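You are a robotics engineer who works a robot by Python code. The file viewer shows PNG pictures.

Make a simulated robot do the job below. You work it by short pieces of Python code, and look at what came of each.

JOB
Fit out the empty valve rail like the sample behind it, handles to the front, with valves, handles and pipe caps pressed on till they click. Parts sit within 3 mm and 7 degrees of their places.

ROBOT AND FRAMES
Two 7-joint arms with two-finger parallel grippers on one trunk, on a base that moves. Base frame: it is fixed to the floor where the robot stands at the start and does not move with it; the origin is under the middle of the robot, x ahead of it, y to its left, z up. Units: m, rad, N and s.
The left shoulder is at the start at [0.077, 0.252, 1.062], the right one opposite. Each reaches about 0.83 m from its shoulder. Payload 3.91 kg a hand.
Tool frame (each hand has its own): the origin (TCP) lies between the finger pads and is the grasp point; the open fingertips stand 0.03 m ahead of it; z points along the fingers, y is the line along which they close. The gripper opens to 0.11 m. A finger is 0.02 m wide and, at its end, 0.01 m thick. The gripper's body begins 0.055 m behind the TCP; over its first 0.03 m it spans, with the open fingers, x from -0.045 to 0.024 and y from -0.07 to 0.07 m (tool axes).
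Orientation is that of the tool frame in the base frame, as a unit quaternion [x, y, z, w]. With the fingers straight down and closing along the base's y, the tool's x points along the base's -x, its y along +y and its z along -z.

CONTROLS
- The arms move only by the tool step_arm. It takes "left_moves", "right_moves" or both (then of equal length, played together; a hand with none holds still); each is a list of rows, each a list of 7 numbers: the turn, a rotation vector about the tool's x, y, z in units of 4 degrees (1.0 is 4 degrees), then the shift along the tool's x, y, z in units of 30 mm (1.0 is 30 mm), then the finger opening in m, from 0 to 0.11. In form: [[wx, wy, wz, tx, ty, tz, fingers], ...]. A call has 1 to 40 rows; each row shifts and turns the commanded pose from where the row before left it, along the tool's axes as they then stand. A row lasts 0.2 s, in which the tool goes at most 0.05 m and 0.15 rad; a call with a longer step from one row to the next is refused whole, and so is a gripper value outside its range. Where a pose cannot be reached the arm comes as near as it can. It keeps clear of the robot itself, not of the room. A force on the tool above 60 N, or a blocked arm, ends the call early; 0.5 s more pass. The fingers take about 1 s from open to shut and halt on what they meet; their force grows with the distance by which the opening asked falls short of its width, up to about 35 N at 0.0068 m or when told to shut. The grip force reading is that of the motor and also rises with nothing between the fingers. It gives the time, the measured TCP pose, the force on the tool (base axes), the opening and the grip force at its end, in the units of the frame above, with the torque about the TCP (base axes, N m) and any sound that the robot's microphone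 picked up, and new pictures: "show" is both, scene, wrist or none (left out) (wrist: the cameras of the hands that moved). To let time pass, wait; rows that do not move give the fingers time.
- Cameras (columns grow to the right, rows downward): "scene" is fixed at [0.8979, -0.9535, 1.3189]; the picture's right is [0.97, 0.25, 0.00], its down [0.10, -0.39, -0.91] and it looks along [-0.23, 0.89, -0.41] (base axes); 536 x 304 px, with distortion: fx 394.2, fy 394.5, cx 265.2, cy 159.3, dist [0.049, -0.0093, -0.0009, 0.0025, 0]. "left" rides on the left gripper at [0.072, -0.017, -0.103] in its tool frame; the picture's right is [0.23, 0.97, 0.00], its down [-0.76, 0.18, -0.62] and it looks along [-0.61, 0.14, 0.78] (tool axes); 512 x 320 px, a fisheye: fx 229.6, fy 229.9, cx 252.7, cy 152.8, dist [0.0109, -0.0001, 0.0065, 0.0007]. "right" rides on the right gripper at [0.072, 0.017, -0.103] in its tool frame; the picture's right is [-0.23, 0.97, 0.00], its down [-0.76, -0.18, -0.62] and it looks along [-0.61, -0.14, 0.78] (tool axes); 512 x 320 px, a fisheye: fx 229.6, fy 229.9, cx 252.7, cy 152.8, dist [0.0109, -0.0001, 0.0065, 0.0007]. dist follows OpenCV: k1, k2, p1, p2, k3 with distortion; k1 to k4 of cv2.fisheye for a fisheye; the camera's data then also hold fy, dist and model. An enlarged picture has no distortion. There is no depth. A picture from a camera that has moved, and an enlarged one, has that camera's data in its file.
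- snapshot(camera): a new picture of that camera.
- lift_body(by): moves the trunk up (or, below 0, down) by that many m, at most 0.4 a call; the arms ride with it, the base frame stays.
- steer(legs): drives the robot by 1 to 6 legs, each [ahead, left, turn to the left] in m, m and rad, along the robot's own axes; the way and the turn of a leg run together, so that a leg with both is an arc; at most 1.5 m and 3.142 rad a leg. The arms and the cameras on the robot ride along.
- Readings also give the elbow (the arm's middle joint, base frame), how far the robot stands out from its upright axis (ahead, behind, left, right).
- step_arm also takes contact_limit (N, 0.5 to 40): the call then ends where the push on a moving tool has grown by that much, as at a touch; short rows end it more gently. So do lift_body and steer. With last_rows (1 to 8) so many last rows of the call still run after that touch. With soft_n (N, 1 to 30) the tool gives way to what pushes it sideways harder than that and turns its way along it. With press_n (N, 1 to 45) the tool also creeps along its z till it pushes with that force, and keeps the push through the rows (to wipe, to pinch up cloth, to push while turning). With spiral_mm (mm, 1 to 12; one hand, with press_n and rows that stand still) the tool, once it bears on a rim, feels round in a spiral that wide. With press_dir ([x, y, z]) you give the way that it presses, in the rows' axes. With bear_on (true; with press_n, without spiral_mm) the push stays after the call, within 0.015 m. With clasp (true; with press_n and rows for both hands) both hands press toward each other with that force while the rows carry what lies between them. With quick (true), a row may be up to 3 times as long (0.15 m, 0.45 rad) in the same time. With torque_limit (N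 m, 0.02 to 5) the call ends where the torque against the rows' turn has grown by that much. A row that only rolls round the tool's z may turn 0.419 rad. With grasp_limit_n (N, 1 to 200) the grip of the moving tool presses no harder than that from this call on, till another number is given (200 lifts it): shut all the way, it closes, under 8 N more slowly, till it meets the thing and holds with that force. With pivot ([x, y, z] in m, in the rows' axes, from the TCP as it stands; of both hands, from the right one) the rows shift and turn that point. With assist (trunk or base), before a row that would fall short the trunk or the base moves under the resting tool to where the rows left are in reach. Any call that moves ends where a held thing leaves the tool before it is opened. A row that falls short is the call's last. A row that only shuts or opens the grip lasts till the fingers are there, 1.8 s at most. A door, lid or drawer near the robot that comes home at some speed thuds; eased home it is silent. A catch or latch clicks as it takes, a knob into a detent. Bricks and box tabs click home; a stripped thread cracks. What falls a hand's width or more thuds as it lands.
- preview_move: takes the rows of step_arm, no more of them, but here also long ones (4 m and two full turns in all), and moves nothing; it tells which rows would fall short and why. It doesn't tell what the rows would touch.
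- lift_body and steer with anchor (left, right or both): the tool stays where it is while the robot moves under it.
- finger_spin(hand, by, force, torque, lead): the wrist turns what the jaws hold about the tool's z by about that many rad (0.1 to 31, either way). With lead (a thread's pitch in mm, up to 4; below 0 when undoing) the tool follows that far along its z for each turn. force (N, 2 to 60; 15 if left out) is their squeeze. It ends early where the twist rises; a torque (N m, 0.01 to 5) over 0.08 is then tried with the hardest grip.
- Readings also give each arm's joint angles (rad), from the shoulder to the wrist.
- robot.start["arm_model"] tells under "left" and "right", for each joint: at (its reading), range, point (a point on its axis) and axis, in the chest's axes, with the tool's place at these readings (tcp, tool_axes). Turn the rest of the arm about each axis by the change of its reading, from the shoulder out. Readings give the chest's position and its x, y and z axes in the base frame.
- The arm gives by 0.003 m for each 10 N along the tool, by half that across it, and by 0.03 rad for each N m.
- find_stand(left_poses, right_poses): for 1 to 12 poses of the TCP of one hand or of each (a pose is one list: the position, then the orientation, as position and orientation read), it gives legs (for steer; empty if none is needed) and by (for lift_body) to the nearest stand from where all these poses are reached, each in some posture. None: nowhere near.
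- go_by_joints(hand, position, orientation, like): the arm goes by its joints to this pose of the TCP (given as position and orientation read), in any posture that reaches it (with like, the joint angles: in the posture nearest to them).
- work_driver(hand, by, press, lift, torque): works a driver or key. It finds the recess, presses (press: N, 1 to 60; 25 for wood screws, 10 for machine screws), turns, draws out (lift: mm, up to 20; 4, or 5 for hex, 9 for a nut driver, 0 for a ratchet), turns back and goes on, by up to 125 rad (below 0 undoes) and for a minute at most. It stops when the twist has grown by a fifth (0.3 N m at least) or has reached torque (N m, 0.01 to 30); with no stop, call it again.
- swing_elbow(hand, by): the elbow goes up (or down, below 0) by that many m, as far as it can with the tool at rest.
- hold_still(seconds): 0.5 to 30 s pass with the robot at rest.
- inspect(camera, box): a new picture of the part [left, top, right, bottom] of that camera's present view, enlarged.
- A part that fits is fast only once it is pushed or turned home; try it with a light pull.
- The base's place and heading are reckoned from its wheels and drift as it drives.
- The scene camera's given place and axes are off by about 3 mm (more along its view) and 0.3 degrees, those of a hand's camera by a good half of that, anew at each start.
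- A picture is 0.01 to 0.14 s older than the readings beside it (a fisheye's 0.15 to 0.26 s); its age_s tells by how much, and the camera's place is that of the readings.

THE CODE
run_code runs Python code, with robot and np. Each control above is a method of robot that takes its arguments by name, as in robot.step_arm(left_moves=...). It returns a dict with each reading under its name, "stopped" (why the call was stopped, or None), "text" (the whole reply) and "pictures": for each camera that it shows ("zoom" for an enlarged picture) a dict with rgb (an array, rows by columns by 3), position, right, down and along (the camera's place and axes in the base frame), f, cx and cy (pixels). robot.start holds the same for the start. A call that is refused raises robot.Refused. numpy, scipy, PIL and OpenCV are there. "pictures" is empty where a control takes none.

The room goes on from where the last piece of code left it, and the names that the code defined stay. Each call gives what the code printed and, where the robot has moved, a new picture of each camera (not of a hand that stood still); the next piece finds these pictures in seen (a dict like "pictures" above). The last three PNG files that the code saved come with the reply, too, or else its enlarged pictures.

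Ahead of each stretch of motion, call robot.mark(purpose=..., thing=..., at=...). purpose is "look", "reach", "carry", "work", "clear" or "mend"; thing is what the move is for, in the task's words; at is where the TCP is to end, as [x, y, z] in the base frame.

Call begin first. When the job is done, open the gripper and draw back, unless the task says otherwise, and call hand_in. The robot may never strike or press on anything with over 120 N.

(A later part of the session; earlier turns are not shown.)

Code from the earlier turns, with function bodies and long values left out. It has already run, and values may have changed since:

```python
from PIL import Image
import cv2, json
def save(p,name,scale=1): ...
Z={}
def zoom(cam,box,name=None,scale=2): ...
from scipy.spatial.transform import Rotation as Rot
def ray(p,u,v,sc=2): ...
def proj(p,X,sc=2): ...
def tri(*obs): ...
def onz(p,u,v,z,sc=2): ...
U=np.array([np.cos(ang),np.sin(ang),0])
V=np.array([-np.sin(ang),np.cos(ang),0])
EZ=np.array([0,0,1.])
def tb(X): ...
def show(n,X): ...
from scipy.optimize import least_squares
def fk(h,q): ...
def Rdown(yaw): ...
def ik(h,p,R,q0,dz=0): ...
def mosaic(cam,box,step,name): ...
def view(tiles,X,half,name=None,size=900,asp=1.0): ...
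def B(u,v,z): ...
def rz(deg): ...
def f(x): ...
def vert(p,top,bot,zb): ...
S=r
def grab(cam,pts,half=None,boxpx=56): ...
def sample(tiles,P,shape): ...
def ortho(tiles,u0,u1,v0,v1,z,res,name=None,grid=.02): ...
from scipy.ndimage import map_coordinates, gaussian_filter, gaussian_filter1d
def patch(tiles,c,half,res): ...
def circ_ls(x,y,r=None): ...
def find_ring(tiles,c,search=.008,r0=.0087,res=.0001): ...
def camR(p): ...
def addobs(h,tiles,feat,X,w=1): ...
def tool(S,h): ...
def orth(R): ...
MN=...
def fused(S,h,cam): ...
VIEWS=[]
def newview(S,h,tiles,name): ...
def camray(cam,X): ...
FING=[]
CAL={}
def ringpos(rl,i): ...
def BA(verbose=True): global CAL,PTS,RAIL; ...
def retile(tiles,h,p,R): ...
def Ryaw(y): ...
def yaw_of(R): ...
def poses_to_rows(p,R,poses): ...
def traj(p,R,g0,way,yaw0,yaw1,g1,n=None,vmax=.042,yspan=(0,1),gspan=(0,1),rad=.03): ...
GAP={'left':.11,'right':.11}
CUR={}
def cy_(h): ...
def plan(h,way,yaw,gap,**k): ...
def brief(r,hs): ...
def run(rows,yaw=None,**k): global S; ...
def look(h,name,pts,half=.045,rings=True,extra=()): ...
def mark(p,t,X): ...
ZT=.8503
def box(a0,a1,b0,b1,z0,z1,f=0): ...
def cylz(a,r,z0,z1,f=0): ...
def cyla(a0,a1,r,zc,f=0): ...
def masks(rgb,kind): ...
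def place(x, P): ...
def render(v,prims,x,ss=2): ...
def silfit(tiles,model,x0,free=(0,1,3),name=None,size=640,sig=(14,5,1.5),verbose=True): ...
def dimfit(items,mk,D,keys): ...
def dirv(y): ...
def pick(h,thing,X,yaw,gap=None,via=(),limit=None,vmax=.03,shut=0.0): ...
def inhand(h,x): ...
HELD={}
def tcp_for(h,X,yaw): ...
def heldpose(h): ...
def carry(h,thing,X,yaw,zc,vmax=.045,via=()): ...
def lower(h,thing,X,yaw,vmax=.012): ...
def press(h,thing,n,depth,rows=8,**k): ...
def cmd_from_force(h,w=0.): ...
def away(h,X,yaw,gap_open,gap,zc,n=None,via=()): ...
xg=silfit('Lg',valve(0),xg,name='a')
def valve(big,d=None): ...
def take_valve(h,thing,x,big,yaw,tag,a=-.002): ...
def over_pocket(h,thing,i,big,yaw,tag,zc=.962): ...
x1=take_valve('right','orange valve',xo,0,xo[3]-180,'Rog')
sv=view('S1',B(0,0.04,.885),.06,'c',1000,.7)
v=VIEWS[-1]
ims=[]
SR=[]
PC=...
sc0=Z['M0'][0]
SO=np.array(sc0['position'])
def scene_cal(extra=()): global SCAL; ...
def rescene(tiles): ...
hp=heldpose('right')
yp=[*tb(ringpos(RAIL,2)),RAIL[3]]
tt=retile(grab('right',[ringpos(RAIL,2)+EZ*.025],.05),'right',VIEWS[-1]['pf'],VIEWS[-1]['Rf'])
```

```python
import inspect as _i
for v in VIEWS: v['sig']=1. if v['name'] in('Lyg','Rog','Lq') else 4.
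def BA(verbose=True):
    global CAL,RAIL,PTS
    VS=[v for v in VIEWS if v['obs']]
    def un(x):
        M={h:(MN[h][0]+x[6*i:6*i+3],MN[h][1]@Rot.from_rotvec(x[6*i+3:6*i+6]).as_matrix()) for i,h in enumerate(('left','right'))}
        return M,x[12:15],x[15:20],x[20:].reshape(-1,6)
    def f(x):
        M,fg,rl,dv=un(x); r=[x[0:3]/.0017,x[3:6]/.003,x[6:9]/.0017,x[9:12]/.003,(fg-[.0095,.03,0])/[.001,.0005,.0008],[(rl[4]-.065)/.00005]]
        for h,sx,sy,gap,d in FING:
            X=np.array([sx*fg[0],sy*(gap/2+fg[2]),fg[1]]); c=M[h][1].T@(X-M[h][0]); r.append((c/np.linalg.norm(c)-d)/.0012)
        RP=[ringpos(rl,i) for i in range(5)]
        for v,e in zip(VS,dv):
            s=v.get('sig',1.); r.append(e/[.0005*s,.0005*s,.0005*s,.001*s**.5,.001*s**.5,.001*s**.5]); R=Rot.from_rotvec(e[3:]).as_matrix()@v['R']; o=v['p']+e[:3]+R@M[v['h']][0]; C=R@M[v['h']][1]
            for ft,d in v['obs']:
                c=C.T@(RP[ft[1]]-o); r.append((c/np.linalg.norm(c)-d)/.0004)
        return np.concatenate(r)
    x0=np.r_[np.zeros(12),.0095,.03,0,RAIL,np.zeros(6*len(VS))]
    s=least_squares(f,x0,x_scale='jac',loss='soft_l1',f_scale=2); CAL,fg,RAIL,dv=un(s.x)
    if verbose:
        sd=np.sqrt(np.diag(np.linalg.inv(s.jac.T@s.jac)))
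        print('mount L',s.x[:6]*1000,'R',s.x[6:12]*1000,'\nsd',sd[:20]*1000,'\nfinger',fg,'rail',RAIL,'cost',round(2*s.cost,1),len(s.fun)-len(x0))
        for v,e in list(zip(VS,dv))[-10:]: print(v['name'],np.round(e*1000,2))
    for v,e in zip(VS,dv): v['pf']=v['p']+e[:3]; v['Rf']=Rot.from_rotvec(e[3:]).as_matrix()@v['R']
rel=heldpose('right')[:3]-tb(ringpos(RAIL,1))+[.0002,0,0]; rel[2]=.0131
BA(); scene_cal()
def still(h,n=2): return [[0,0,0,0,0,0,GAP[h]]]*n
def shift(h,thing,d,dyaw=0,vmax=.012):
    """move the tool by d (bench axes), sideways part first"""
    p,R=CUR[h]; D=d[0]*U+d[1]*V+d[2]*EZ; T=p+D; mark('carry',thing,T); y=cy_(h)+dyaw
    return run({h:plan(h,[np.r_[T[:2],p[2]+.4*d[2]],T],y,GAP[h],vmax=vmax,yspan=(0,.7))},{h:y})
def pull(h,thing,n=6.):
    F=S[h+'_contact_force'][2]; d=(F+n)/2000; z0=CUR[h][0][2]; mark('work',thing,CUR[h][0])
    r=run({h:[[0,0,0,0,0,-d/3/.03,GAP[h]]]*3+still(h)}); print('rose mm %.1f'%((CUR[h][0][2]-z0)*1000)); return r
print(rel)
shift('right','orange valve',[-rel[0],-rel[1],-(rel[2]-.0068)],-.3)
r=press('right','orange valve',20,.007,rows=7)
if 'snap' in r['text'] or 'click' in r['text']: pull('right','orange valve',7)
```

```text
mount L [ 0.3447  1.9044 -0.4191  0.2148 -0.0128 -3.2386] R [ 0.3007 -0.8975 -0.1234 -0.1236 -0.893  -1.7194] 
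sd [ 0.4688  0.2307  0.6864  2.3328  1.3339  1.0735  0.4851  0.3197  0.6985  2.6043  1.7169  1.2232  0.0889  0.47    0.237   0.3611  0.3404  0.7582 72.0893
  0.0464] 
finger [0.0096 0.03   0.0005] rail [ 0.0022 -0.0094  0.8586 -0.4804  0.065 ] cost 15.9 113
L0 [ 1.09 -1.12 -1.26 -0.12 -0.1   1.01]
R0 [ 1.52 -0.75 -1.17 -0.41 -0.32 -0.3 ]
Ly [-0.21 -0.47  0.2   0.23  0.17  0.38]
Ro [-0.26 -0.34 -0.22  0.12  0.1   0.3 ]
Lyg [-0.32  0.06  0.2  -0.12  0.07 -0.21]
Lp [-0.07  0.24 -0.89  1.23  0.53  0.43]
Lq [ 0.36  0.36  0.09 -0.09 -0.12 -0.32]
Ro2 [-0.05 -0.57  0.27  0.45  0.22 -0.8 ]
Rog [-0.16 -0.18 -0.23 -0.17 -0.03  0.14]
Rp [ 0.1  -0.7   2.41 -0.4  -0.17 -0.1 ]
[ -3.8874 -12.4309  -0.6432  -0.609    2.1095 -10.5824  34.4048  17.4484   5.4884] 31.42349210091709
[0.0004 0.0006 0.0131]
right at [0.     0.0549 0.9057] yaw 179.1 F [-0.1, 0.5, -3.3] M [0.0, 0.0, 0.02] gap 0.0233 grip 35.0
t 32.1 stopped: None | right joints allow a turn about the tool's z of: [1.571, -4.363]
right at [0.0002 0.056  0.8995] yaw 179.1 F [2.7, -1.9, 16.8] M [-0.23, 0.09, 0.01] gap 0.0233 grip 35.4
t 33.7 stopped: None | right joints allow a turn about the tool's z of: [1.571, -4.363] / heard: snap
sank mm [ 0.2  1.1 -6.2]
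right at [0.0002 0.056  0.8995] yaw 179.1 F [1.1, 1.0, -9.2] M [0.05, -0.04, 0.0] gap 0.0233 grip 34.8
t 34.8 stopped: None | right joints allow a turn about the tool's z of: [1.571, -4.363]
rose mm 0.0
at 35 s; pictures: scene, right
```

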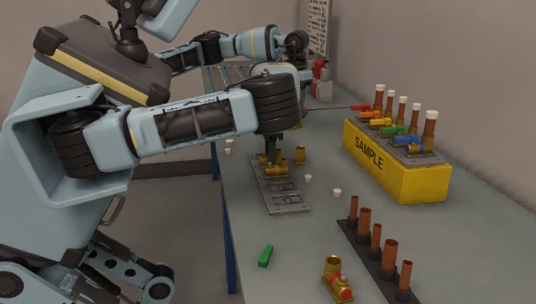

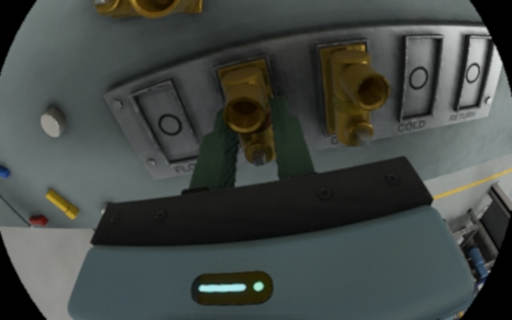

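```python
keep=CUR['right']; look('right','Rq',[B(.096,.096,.87)]); xb=silfit('Rq',valve(1),[.0963,.0962,ZT,-109.5]); 
def go(h,purpose,thing,X,yaw,gap_open,gap,zc,via=(),w=0.):
    cmd_from_force(h,w); mark(purpose,thing,X)
    rows=away(h,X,yaw,gap_open,gap,zc,via=via); rows+=[[0,0,0,0,0,0,gap]]*2
    return run({h:rows},{h:yaw})
xb=np.array([.0963,.0958,ZT,-109.5])
go('right','reach','blue valve',B(xb[0],xb[1],.948)-.003*dirv(xb[3]),xb[3],.044,.046,.955)
look('right','Rb',[B(xb[0],xb[1],.87)]); xb=silfit('Rb',valve(1),xb,name='a')
```

```text
Rq rings [0, 3, 4] TCP [0.0006 0.0556 0.8995] yaw 179.07 tilt [0.09 0.01]
fit None [ 97.3   95.93 850.3 ] [-109.31] res 1224
right at [0.0971 0.0986 0.9448] yaw -109.3 F [0.6, 0.9, -0.5] M [-0.02, -0.02, 0.0] gap 0.0455 grip 0.0
t 39.5 stopped: None | right joints allow a turn about the tool's z of: [3.142, -2.793]
Rb rings [0] TCP [0.0972 0.0999 0.9457] yaw -109.27 tilt [-0.22  0.15]
fit a [ 97.15  96.39 850.3 ] [-109.22] res 4655
at 39 s; pictures: scene, right, a.png
```

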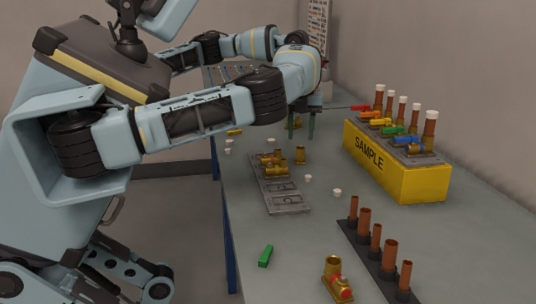

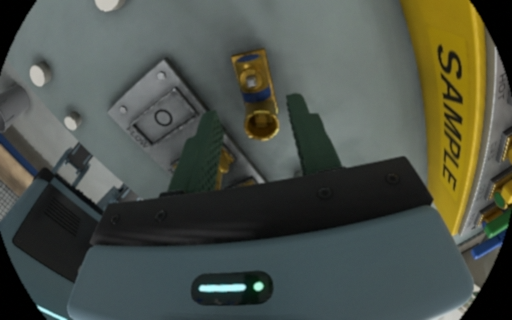

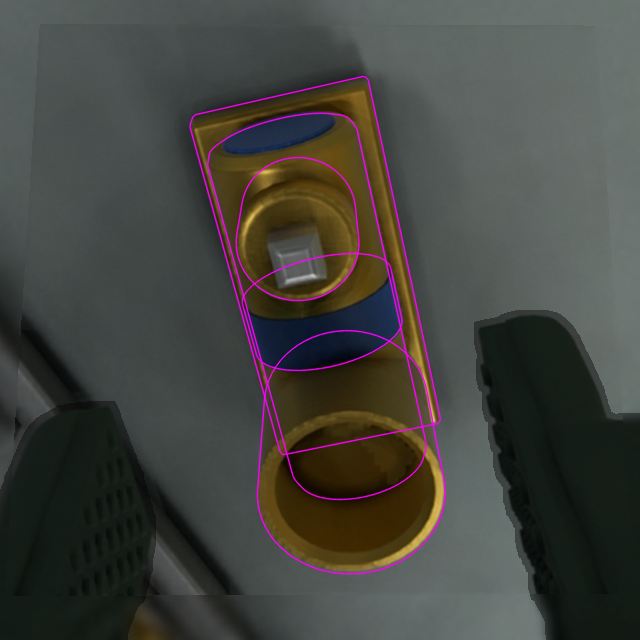

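```python
def carry(h,thing,X,yaw,zc,vmax=.045,via=()):
    mark('carry',thing,X); p=CUR[h][0]
    way=[np.r_[p[:2],zc]]+list(via)+[np.r_[X[:2],max(zc,X[2]+.005)],X]
    L=np.sum(np.linalg.norm(np.diff(np.array([p]+way),axis=0),axis=1))
    a=min(.3,.11+.025/L)
    rows=plan(h,way,yaw,GAP[h],vmax=vmax,yspan=(a,.9),rad=.035); rows+=still(h,min(2,40-len(rows)))
    return run({h:rows},{h:yaw})
def side(X,half,name='c',asp=.7,size=1000,overlay=None):
    Z['S1']=rescene(grab('scene',[X],half*.62)); v=view('S1',X,half,None,size,asp); im=np.clip(v['rgb']*1.35,0,255).astype(np.uint8); Z[name]=v
    for prims,x in overlay or []:
        for P in prims:
            hl=cv2.convexHull(proj(v,place(x,P),1).astype(np.float32))[:,0]; cv2.polylines(im,[np.round(hl*16).astype(np.int32)],True,(255,0,255),1,cv2.LINE_AA,4)
    Image.fromarray(im).save(name+'.png'); return v
x1=take_valve('right','blue valve',xb,1,xb[3],'Rbg',a=-.004)
if .021<S['right_finger_gap']<.026:
    x=over_pocket('right','blue valve',4,1,RAIL[3],'Rp2'); side(ringpos(RAIL,4)+EZ*.025,.06,overlay=[(valve(1)['on'][:1],heldpose('right'))])
```

```text
right at [0.098  0.1006 0.8903] yaw -109.3 F [0.4, 0.6, 1.0] M [-0.04, -0.02, 0.01] gap 0.0233 grip 34.9
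t 40.7 stopped: None | right joints allow a turn about the tool's z of: [3.142, -2.793]
Rbg rings [0] TCP [0.0982 0.1005 0.8902] yaw -109.31 tilt [0.27 0.07]
fit a [ 97.84  96.3  850.3 ] [-109.02] res 11422
in hand [-4.1528  0.8632 39.8598] 0.2866791313035252
right at [-0.0034 -0.1394  0.9128] yaw -0.8 F [-0.2, 0.1, -2.2] M [-0.03, 0.06, 0.01] gap 0.0233 grip 35.3
t 45.4 stopped: None | right joints allow a turn about the tool's z of: [4.887, -1.047]
Rp2 rings [3] TCP [-0.0029 -0.1401  0.9129] yaw -0.83 tilt [-0.19 -0.03]
fit b [   0.94 -140.01  873.  ] [-0.01] res 17231
held [ 0.0011 -0.1393  0.873  -0.5389] target [ 0.0012 -0.1391  0.8593] -0.5258258964810921
at 45 s; pictures: scene, right, a.png, b.png, c.png
```

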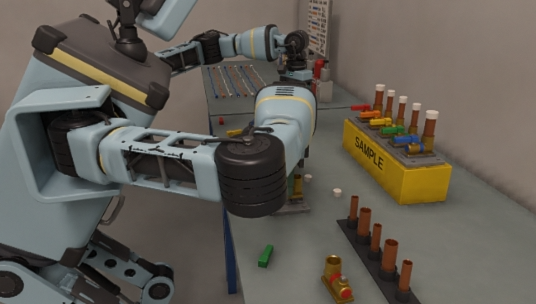

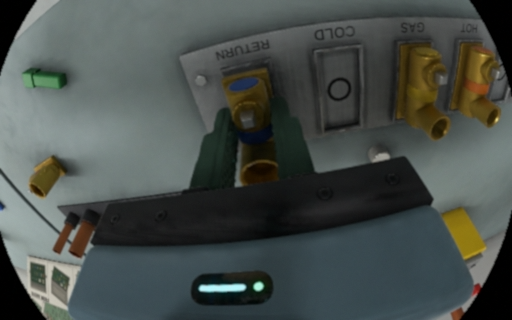

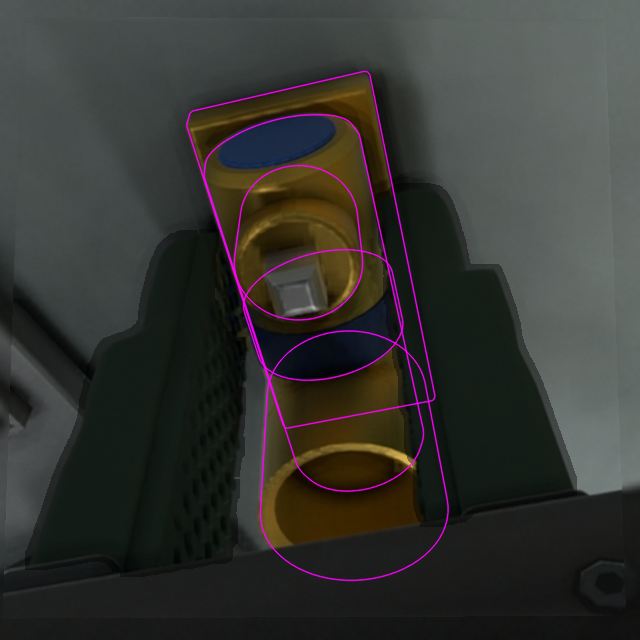

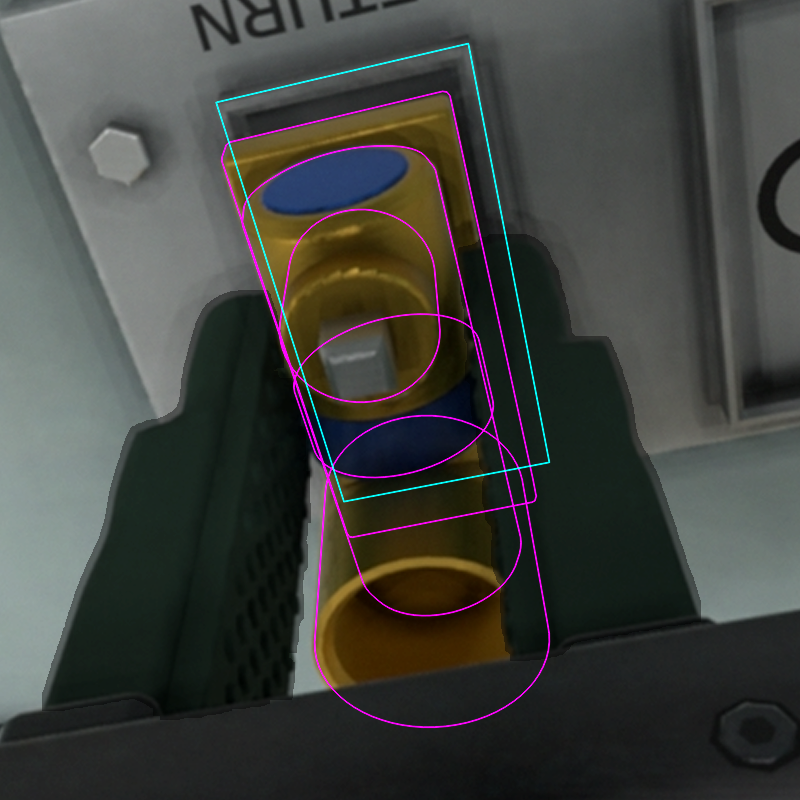

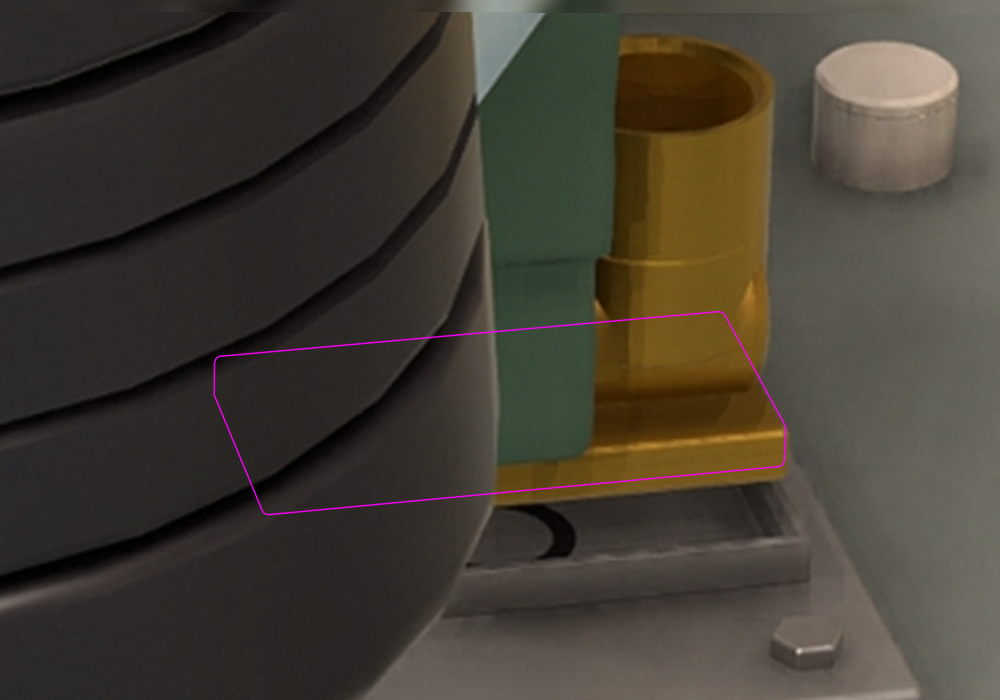

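```python
def seat(h,thing,d,dyaw,n,depth,pl,rows=7):
    shift(h,thing,d,dyaw); r=press(h,thing,n,depth,rows=rows)
    ok=('snap' in r['text'] or 'click' in r['text'])
    if ok and pl: pull(h,thing,pl)
    return ok
seat('right','blue valve',[.0002,.0004,-.0062],-.1,20,.007,6)
```

```text
right at [-0.0027 -0.1397  0.9069] yaw -0.8 F [0.0, -0.1, -2.8] M [0.02, 0.02, 0.02] gap 0.0233 grip 35.1
t 46.1 stopped: None | right joints allow a turn about the tool's z of: [4.887, -1.047]
right at [-0.0021 -0.139   0.8998] yaw -0.9 F [-0.4, 0.3, 17.5] M [-0.11, 0.16, 0.01] gap 0.0233 grip 34.9
t 47.7 stopped: None | right joints allow a turn about the tool's z of: [4.887, -1.047] / heard: snap
sank mm [ 0.7  0.8 -7.1]
right at [-0.0021 -0.139   0.8998] yaw -0.8 F [-1.1, 3.5, -9.6] M [0.16, -0.04, 0.0] gap 0.0233 grip 35.1
t 49.0 stopped: None | right joints allow a turn about the tool's z of: [4.887, -1.047]
rose mm 0.0
at 49 s; pictures: scene, right
```

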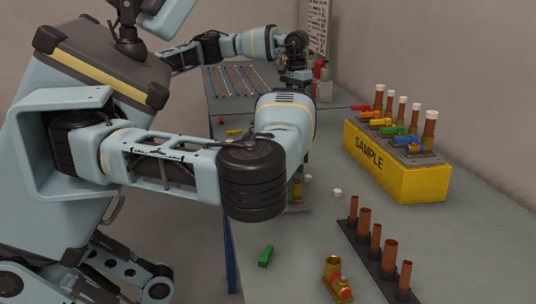

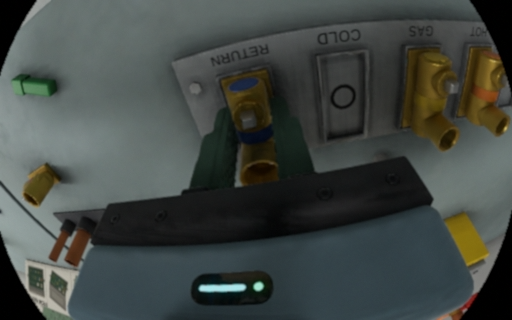

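```python
_retile=retile
def retile(tiles,h,p,R):
    out=_retile(tiles,h,p,R)
    for t in out: t['tool']=(p,R)
    return out
_view=view
def view(tiles,X,half,name=None,size=900,asp=1.0):
    v=_view(tiles,X,half,name,size,asp); t=Z[tiles] if isinstance(tiles,str) else tiles
    if isinstance(t,list) and 'tool' in t[0]:
        p,R=t[0]['tool']; h,w=v['rgb'].shape[:2]; uu,vv=np.meshgrid(np.arange(w),np.arange(h))
        D=(((uu-v['cx'])/v['f'])[...,None]*v['right']+((vv-v['cy'])/v['f'])[...,None]*v['down']+v['along'])@R; o=R.T@(v['position']-p)
        xx=o[0]+D[...,0]*(-.055-o[2])/D[...,2]; v['rgb'][(xx<.0255)|(D[...,2]<0)]=0
    return v
look('right','Rq2',[B(-.09,-.335,.86)]); scene_cal()
Z['M0c']=rescene(Z['M0']); xr=silfit('M0c',valve(1),[.014,-.429,ZT,96.4])
go('right','reach','red valve',B(xr[0],xr[1],.948)-.004*dirv(xr[3]),xr[3]-180,.044,.046,.965)
look('right','Rr',[B(xr[0],xr[1],.87)],rings=False); xr=silfit('Rr',valve(1),xr,name='c')
look('left','Lg',[B(xg[0],xg[1],.87)],rings=False); xg=silfit('Lg',valve(0),xg)
x1=take_valve('left','green valve',xg,0,xg[3]-180,'Lgg')
```

```text
Rq2 rings [3] TCP [-0.0028 -0.1389  0.8997] yaw -0.83 tilt [-0.16  0.17]
[ -4.4118 -11.6144  -0.459   -0.284    2.3223 -11.2255  34.3746  17.4455   5.4829] 31.386726942183046
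fit None [  13.63 -428.32  850.3 ] [96.38] res 1704
right at [ 0.0151 -0.4321  0.9465] yaw -83.5 F [-0.1, 1.4, 0.0] M [0.01, 0.03, -0.01] gap 0.0452 grip 0.1
t 53.5 stopped: None | right joints allow a turn about the tool's z of: [4.189, -1.745]
Rr rings [] TCP [ 0.0145 -0.4325  0.9468] yaw -83.55 tilt [ 0.07 -0.56]
fit c [  13.85 -428.25  850.3 ] [96.34] res 2529
Lg rings [] TCP [0.1514 0.3705 0.9552] yaw 29.04 tilt [-0.31  0.09]
fit None [150.05 372.68 850.3 ] [207.76] res 682
left at [0.1522 0.373  0.8882] yaw 27.6 F [-0.4, -0.2, 0.5] M [0.05, 0.02, 0.03] gap 0.0231 grip 34.9
t 55.2 stopped: None | left joints allow a turn about the tool's z of: [0.873, -5.061]
Lgg rings [] TCP [0.1519 0.3728 0.8889] yaw 27.58 tilt [0.08 0.08]
fit a [150.67 371.85 850.3 ] [207.7] res 917
in hand [ 1.6213 -0.2507 38.568 ] -0.11982484272767584
at 55 s; pictures: scene, right, left, c.png, a.png
```

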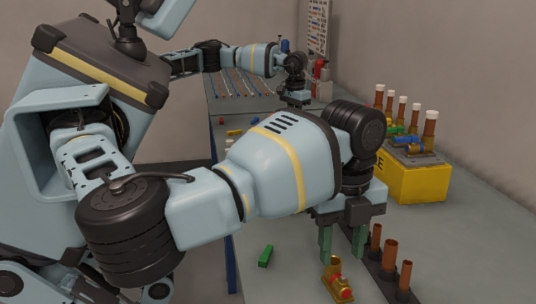

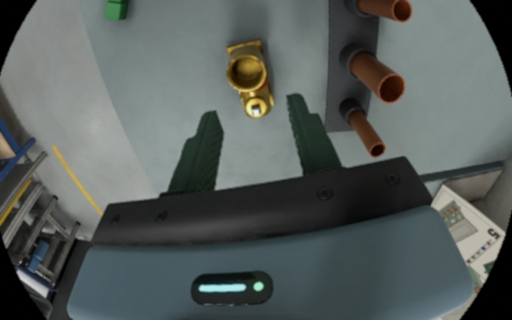

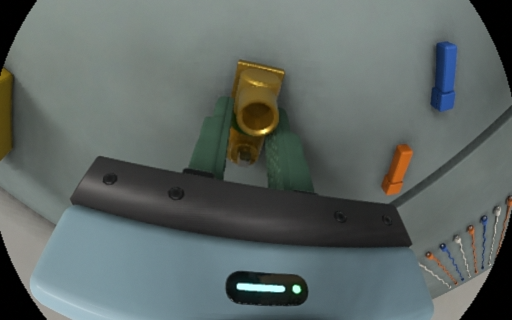

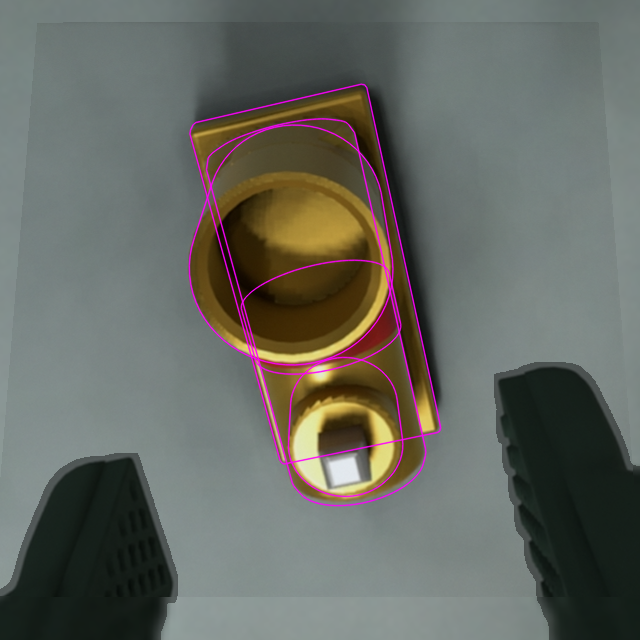

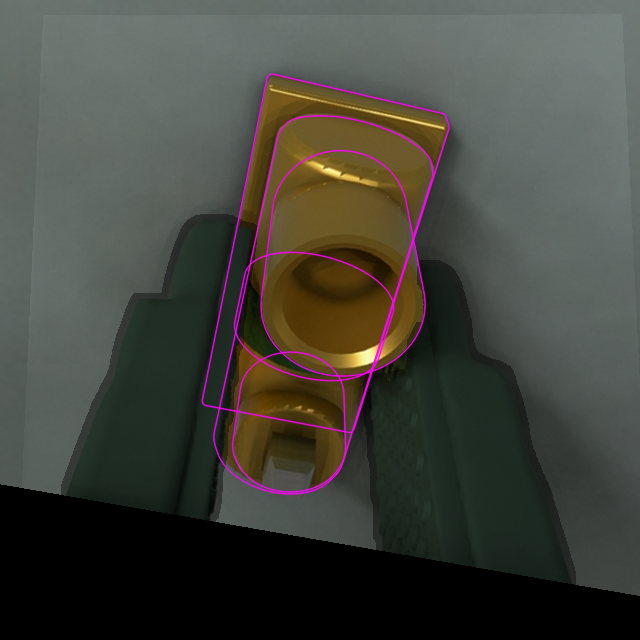

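```python
x=over_pocket('left','green valve',3,0,180+RAIL[3],'Lp3',zc=.965)
```

```text
left at [ 0.0028 -0.0747  0.9136] yaw 179.5 F [-0.4, -1.1, -3.3] M [0.01, 0.01, 0.02] gap 0.0231 grip 34.9
t 61.3 stopped: None | left joints allow a turn about the tool's z of: [4.363, -1.571]
Lp3 rings [0] TCP [ 0.0024 -0.0743  0.9133] yaw 179.54 tilt [-0.06 -0.09]
fit b [  4.26 -74.08 874.76] [-0.3] res 1470
held [ 0.0039 -0.0742  0.8748 -0.3375] target [ 0.0019 -0.0741  0.8594] -0.5227117360914
at 61 s; pictures: scene, left, b.png
```

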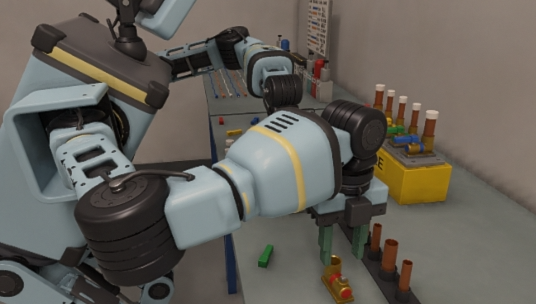

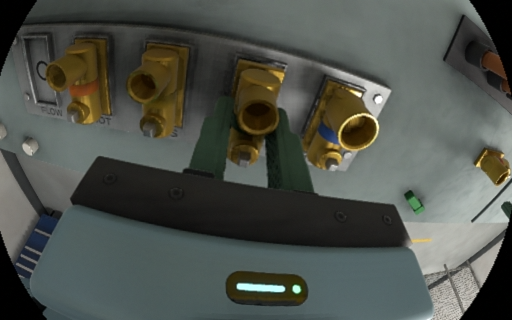

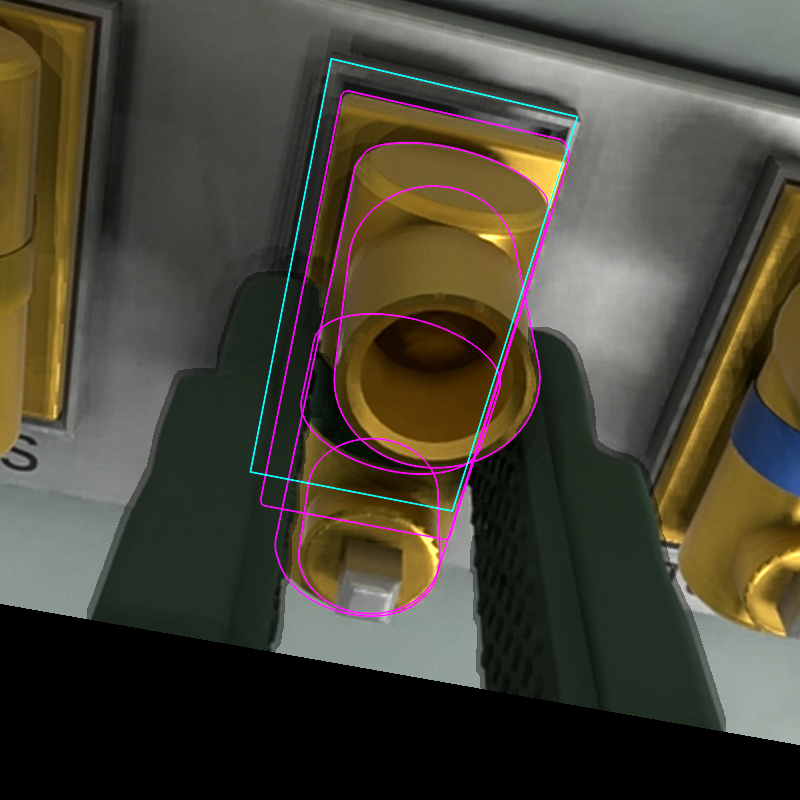

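```python
ok=seat('left','green valve',[-.002,0,-.0082],-.15,20,.007,6)
keep=CUR['left']
look('left','Lq3',[B(-.087,.345,.86)],rings=[0]); 
```

```text
left at [ 0.0004 -0.0745  0.9043] yaw 179.5 F [-0.5, 0.1, -3.1] M [-0.01, 0.0, 0.0] gap 0.0231 grip 35.2
t 62.2 stopped: None | left joints allow a turn about the tool's z of: [4.363, -1.571]
left at [ 0.0002 -0.0745  0.8989] yaw 179.5 F [-1.2, 1.4, 16.0] M [0.14, 0.18, -0.03] gap 0.0231 grip 35.4
t 63.7 stopped: None | left joints allow a turn about the tool's z of: [4.363, -1.571] / heard: snap
sank mm [-0.2 -0.  -5.4]
left at [ 0.0002 -0.0745  0.8989] yaw 179.5 F [2.9, 0.5, -6.0] M [0.01, -0.05, -0.03] gap 0.0231 grip 34.9
t 64.8 stopped: None | left joints allow a turn about the tool's z of: [4.363, -1.571]
rose mm 0.0
Lq3 rings [0] TCP [ 0.0005 -0.0742  0.899 ] yaw 179.56 tilt [-0.01 -0.1 ]
at 65 s; pictures: scene, left, 306_zoom.png
```

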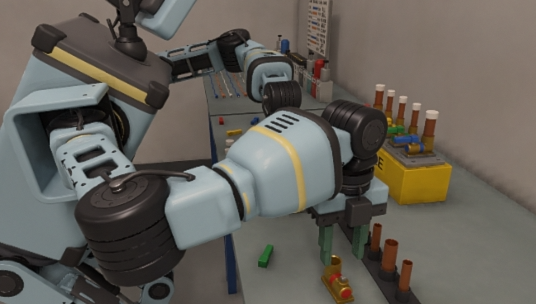

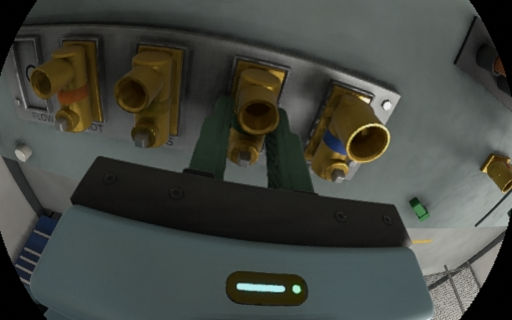

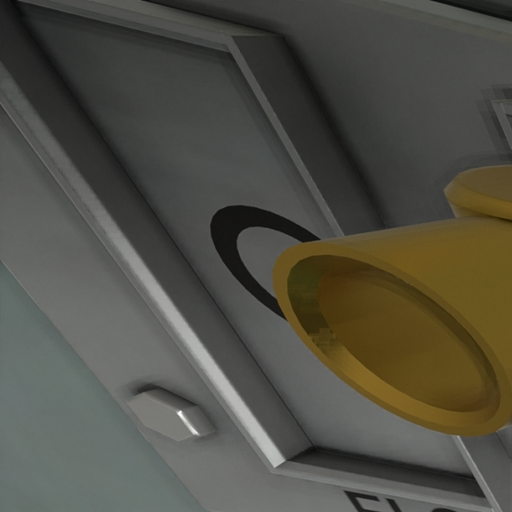

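```python
HD=dict(hw=8.,hz=14.,ll=47.,lw=6.,lz=13.)
def handle(kind,d=None):
    d={**HD,**(d or {})}
    return dict(on=[box(-d['hw'],d['hw'],-d['hw'],d['hw'],0,8.5),box(-d['hw'],d['hw'],-d['hw'],d['hw'],8.5,d['hz'],1.5),box(-d['ll'],-5,-d['lw'],d['lw'],0,d['lz'],2)],mid=[-.02,0,.007],half=.033,kind=kind)
def masks(rgb,kind):
    f=gaussian_filter(rgb.astype(np.float32),(.8,.8,0)); R_,G_,B_=f[...,0],f[...,1],f[...,2]; s=f.sum(2)+12
    fing=((G_-R_)/s>.055)&((G_-B_)/s>.02)&((G_-B_)/s<.115)
    if kind in('gold','yellow','orange','red','copper'): m=np.clip(((R_-B_)/s-.03)/.12,0,1)
    elif kind=='blue': m=np.clip(((B_-R_)/s-.08)/.14,0,1)
    elif kind=='green': m=np.clip(((G_-B_)/s-.06)/.14,0,1)
    fing=cv2.morphologyEx(fing.astype(np.uint8),cv2.MORPH_OPEN,np.ones((9,9),np.uint8))
    return m,cv2.dilate(fing,np.ones((13,13),np.uint8))>0
ZT=RAIL[2]-.0083; print(ZT)
Z['L0c']=retile(Z['L0'],'left',VIEWS[0]['pf'],VIEWS[0]['Rf']); Z['R0c']=retile(Z['R0'],'right',VIEWS[1]['pf'],VIEWS[1]['Rf'])
HP={}
for k,t,x0 in(('yellow','L0c',[-.081,.341,ZT,198]),('red','L0c',[-.097,.466,ZT,-90]),('blue','L0c',[.034,.475,ZT,62]),('orange','L0c',[.116,.525,ZT,47]),('green','R0c',[-.096,-.343,ZT,-117])):
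    HP[k]=silfit(t,handle(k),x0,name='h'+k,size=400,sig=(12,5,1.5))
Image.fromarray(np.hstack([np.array(Image.open('h%s.png'%k)) for k in('yellow','red','blue')])).save('a.png')
Image.fromarray(np.hstack([np.array(Image.open('h%s.png'%k)) for k in('orange','green')])).save('b.png')
import os
for k in HP: os.remove('h%s.png'%k)
xs=silfit('M0c',handle('green'),HP['green']); x2=silfit('Rq2',handle('green'),HP['green'])
d=dimfit([('L0c',k,HP[k]) for k in('yellow','red','blue')]+[('R0c','green',HP['green']),('M0c','green',xs),('Rq2','green',x2)],handle,HD,['hw','hz','ll','lw','lz'])
```

```text
0.8511167937453028
fit hyellow [-82.13 342.5  851.12] [200.86] res 1646
fit hred [-97.62 466.41 851.12] [-91.79] res 1178
fit hblue [ 32.89 473.21 851.12] [59.68] res 1061
fit horange [114.95 525.09 851.12] [47.52] res 1404
fit hgreen [ -94.7  -340.61  851.12] [-117.59] res 2348
fit None [ -94.68 -343.42  851.12] [-117.26] res 4087
fit None [ -94.06 -340.66  851.12] [-115.66] res 8522
{'hw': np.float64(7.96), 'hz': np.float64(13.58), 'll': np.float64(46.07), 'lw': np.float64(6.25), 'lz': np.float64(12.37)} [ 0.1368  0.1378 -0.098   0.0529  0.0816 -0.0472  0.0472  0.1147  0.0174  0.0138 -0.093  -0.1215 -0.0723  0.1315 -0.1211  0.0823  0.1157 -0.2273]
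at 65 s; pictures: a.png, b.png
```

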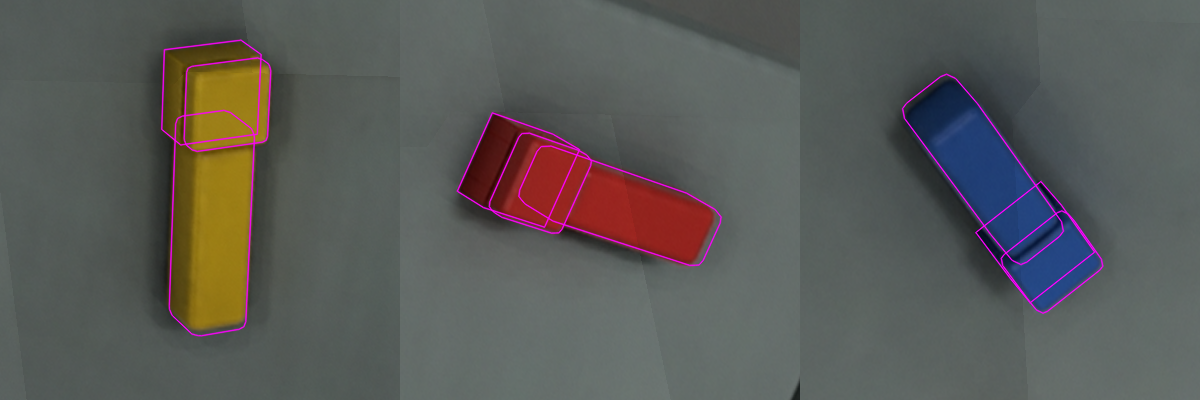

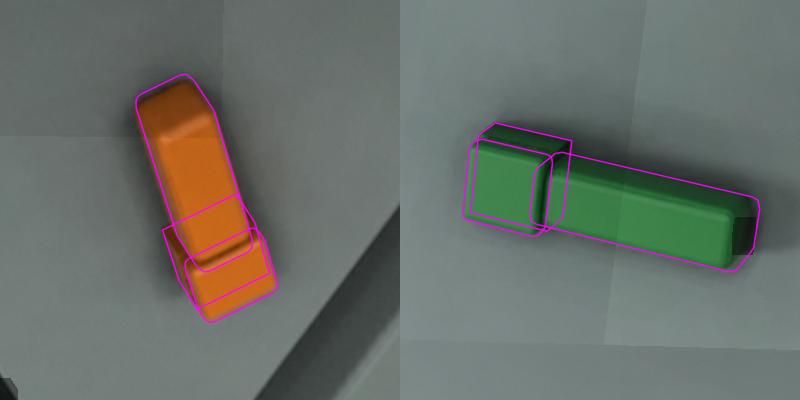

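```python
HD.update(hz=13.8,ll=46.,lw=6.1,lz=12.5)
y=HP['yellow']
go('left','reach','yellow handle',B(y[0],y[1],.93),y[3]-180,.044,.036,.96)
look('left','Lh',[B(y[0],y[1],.86)-.02*dirv(y[3])],rings=False); HP['yellow']=silfit('Lh',handle('yellow'),y,name='c')
look('right','Rr',[B(xr[0],xr[1],.87)],rings=False); xr=silfit('Rr',valve(1),[xr[0],xr[1],ZT,xr[3]])
x1=take_valve('right','red valve',xr,1,xr[3]-180,'Rrg',a=-.004)
if .021<S['right_finger_gap']<.026:
    x=over_pocket('right','red valve',0,1,-180+RAIL[3],'Rp4',zc=.968)
```

```text
left at [-0.0812  0.3429  0.9288] yaw 20.8 F [-0.9, 0.0, 0.0] M [0.03, 0.0, 0.03] gap 0.037 grip 0.1
t 71.2 stopped: None | left joints allow a turn about the tool's z of: [1.222, -4.712]
Lh rings [] TCP [-0.0817  0.3427  0.9295] yaw 20.84 tilt [ 0.32 -0.1 ]
fit c [-81.1  343.59 851.12] [200.23] res 3066
Rr rings [] TCP [ 0.0143 -0.4323  0.9471] yaw -83.58 tilt [-0.01 -0.45]
fit None [  13.4  -427.8   851.12] [96.11] res 2608
right at [ 0.0135 -0.4315  0.8904] yaw -84.0 F [1.1, -0.7, -0.4] M [0.08, 0.07, -0.02] gap 0.0233 grip 34.6
t 72.5 stopped: None | right joints allow a turn about the tool's z of: [4.189, -1.745]
Rrg rings [] TCP [ 0.013  -0.4318  0.8907] yaw -84.01 tilt [0.   0.19]
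fit a [  12.62 -427.73  851.12] [95.98] res 2421
in hand [ 4.0041  0.0006 39.5716] 0.006991482947955291
right at [0.0007 0.1214 0.9126] yaw 179.8 F [0.9, 1.0, -3.2] M [-0.03, 0.04, -0.01] gap 0.0233 grip 35.1
t 76.8 stopped: None | right joints allow a turn about the tool's z of: [1.571, -4.363]
Rp4 rings [] TCP [0.0005 0.1216 0.9136] yaw 179.76 tilt [-0.11  0.01]
fit b [  5.04 121.37 874.04] [-0.13] res 1902
held [ 0.0044  0.1216  0.874  -0.2513] target [0.0037 0.1208 0.8594] -0.5207634974506625
at 77 s; pictures: scene, right, left, c.png, a.png, b.png
```

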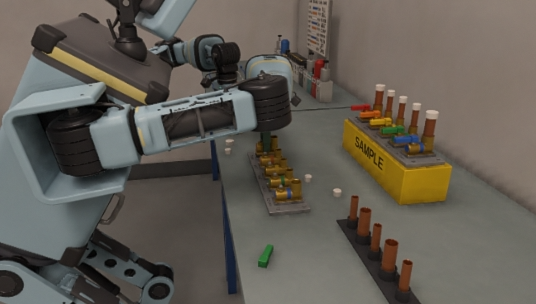

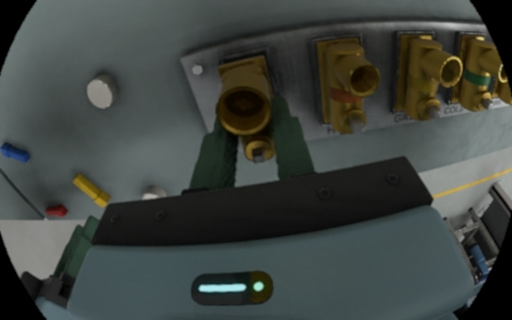

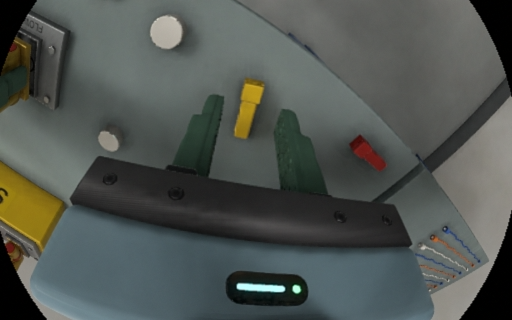

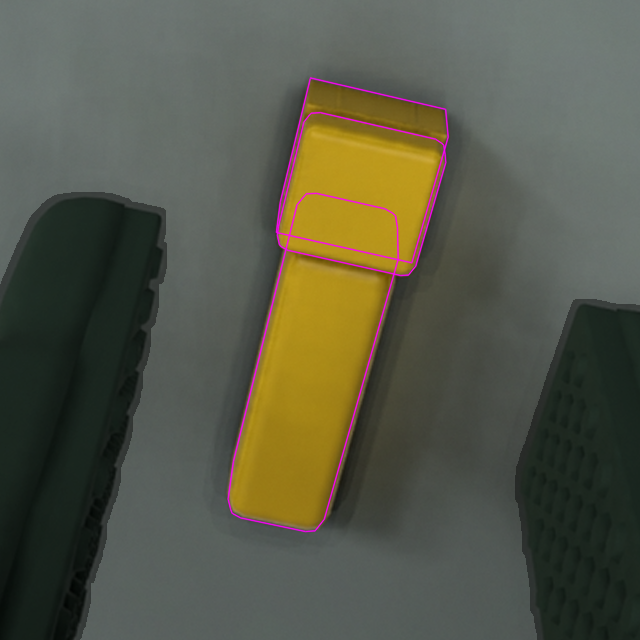

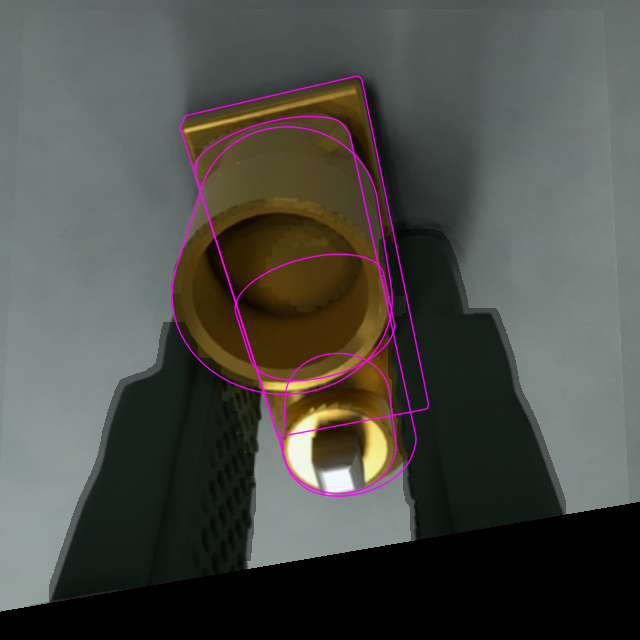

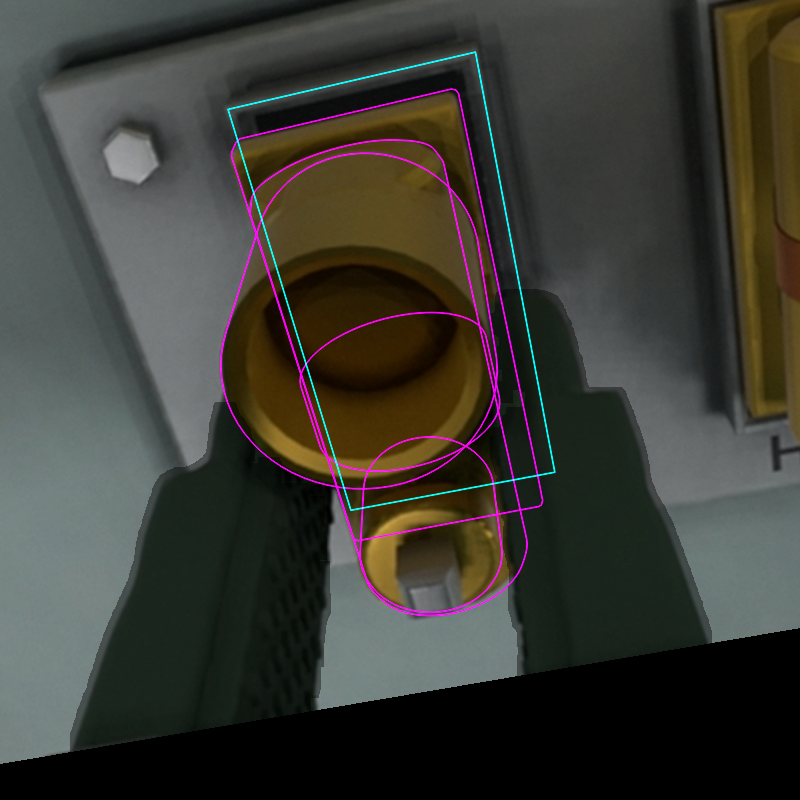

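```python
ok=seat('right','red valve',[-.0006,-.0007,-.0072],-.3,20,.007,5)
scene_cal()
VP=lambda i:np.r_[tb(ringpos(RAIL,i)),RAIL[3]]
BIG=[1,0,0,0,1]
stem=[box(-20.5,-13.5,-3.5,3.5,33,41)]
_=side(ringpos(RAIL,3)+EZ*.03,.075,asp=.85,overlay=[(stem+[cylz(18,13.8 if BIG[i] else 10.3,46.5,46.6)],VP(i)) for i in range(1,5)])
```

```text
right at [-0.0015  0.12    0.9042] yaw 179.3 F [0.3, -0.7, -3.2] M [0.0, 0.03, -0.02] gap 0.0233 grip 35.6
t 77.7 stopped: None | right joints allow a turn about the tool's z of: [1.571, -4.363]
right at [0.0005 0.121  0.9   ] yaw 179.3 F [3.5, -0.2, 15.7] M [-0.12, 0.02, 0.02] gap 0.0232 grip 35.0
t 79.2 stopped: None | right joints allow a turn about the tool's z of: [1.571, -4.363] / heard: snap
sank mm [ 2.   1.  -4.2]
right at [0.0006 0.1209 0.9   ] yaw 179.3 F [2.3, 1.1, -4.5] M [0.04, -0.08, 0.03] gap 0.0231 grip 35.5
t 80.3 stopped: None | right joints allow a turn about the tool's z of: [1.571, -4.363]
rose mm 0.0
[ -4.3125 -11.6687  -0.4787  -0.323    2.2957 -11.1444  34.3776  17.4455   5.4835] 31.37856104676562
at 80 s; pictures: scene, right, c.png
```

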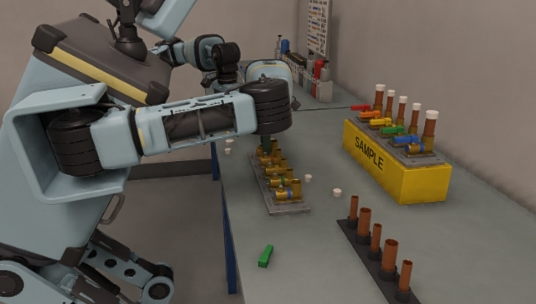

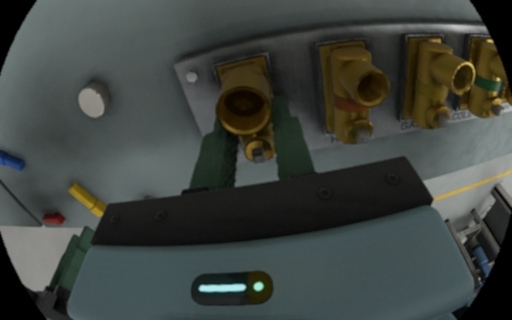

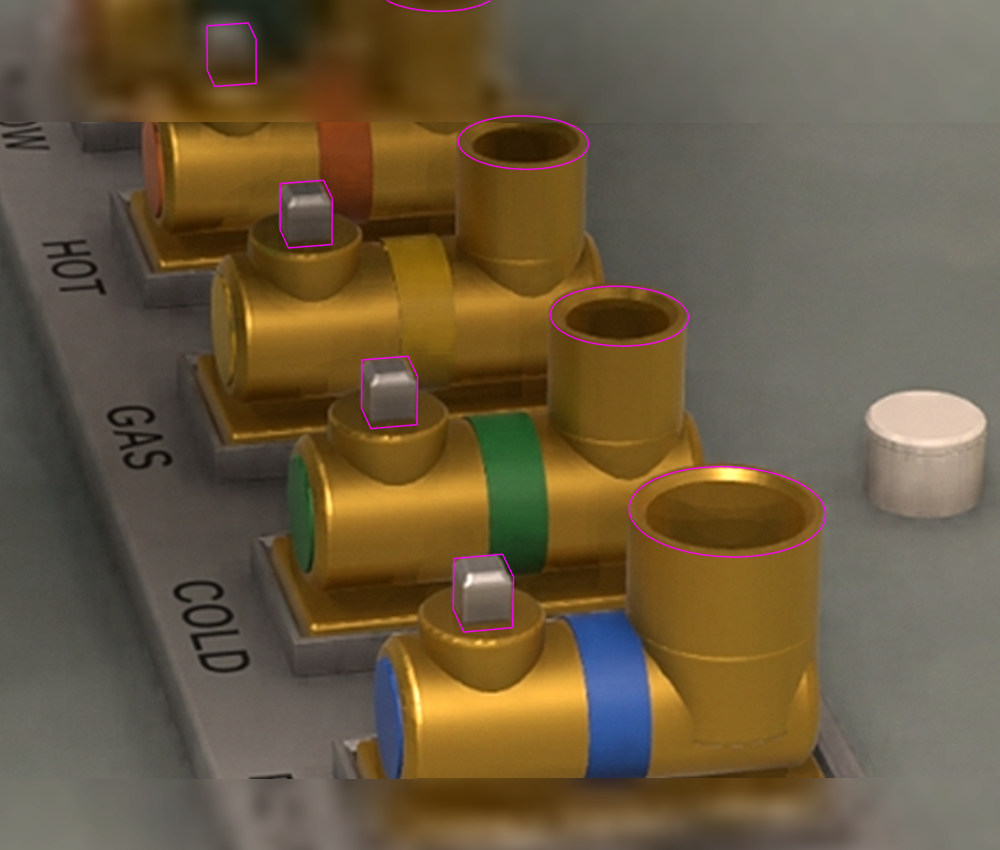

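```python
r=run({'right':[[0,0,0,0,0,-.0025/.03,0]]+still('right',1)})
assert r['right_position'][2]<.901
look('right','Rq4',[ringpos(RAIL,i)+rz(24.2)@[.018,0,.0466] for i in range(3)],.025,rings=False)
g=np.array([-.0945,-.3415,ZT,-117.]); HP['green']=g
go('right','reach','green handle',B(g[0],g[1],.93),g[3],.044,.036,.962)
look('right','Rh',[B(g[0],g[1],.86)-.02*dirv(g[3])],rings=False); HP['green']=silfit('Rh',handle('green'),g,name='c')
def take_handle(h,k,yaw,tag):
    x=HP[k]; pick(h,k+' handle',B(x[0],x[1],ZT+.0325),yaw,.032)
    look(h,tag,[B(x[0],x[1],.86)-.02*dirv(x[3])],.04,rings=False)
    x1=silfit(tag,handle(k),[x[0],x[1],ZT,x[3]],name='a'); silfit(tag,handle(k),x1,free=(0,1,2,3))
    HELD[h]=inhand(h,x1); print('in hand',HELD[h][0]*1000,np.degrees(np.arcsin(HELD[h][1][1,0]))); return x1
look('left','Lh',[B(y[0],y[1],.86)-.02*dirv(y[3])],rings=False); HP['yellow']=silfit('Lh',handle('yellow'),HP['yellow'])
x1=take_handle('left','yellow',HP['yellow'][3]-180,'Lhg')
```

```text
right at [0.0006 0.1209 0.9   ] yaw 179.3 F [1.5, 4.7, -10.9] M [0.1, -0.1, 0.03] gap 0.0232 grip 34.7
t 80.8 stopped: None | right joints allow a turn about the tool's z of: [1.571, -4.363]
Rq4 rings [] TCP [-0.0004  0.1209  0.9001] yaw 179.28 tilt [ 0.52 -0.09]
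right at [-0.095  -0.3417  0.928 ] yaw -116.8 F [0.7, -0.5, 0.0] M [-0.02, -0.03, -0.01] gap 0.0359 grip 0.1
t 85.9 stopped: None | right joints allow a turn about the tool's z of: [3.142, -2.618]
Rh rings [] TCP [-0.0945 -0.3411  0.9289] yaw -116.80 tilt [-0.27  0.19]
fit c [ -94.73 -340.01  851.12] [-117.94] res 9457
Lh rings [] TCP [-0.0825  0.3427  0.9287] yaw 20.89 tilt [ 0.4  -0.13]
fit None [-82.48 343.61 851.12] [200.31] res 3068
left at [-0.0829  0.3438  0.8842] yaw 20.1 F [-0.3, -0.2, -0.4] M [-0.02, 0.02, 0.01] gap 0.0149 grip 35.4
t 87.2 stopped: None | left joints allow a turn about the tool's z of: [1.222, -4.712]
Lhg rings [] TCP [-0.0827  0.3441  0.8846] yaw 20.06 tilt [-0.2  0.3]
fit a [-82.81 345.72 851.12] [200.62] res 4229
fit None [-82.84 345.73 851.18] [200.38] res 4154
in hand [-0.4646  1.3625 33.5412] -0.5623496500967345
at 87 s; pictures: scene, right, left, c.png, a.png
```

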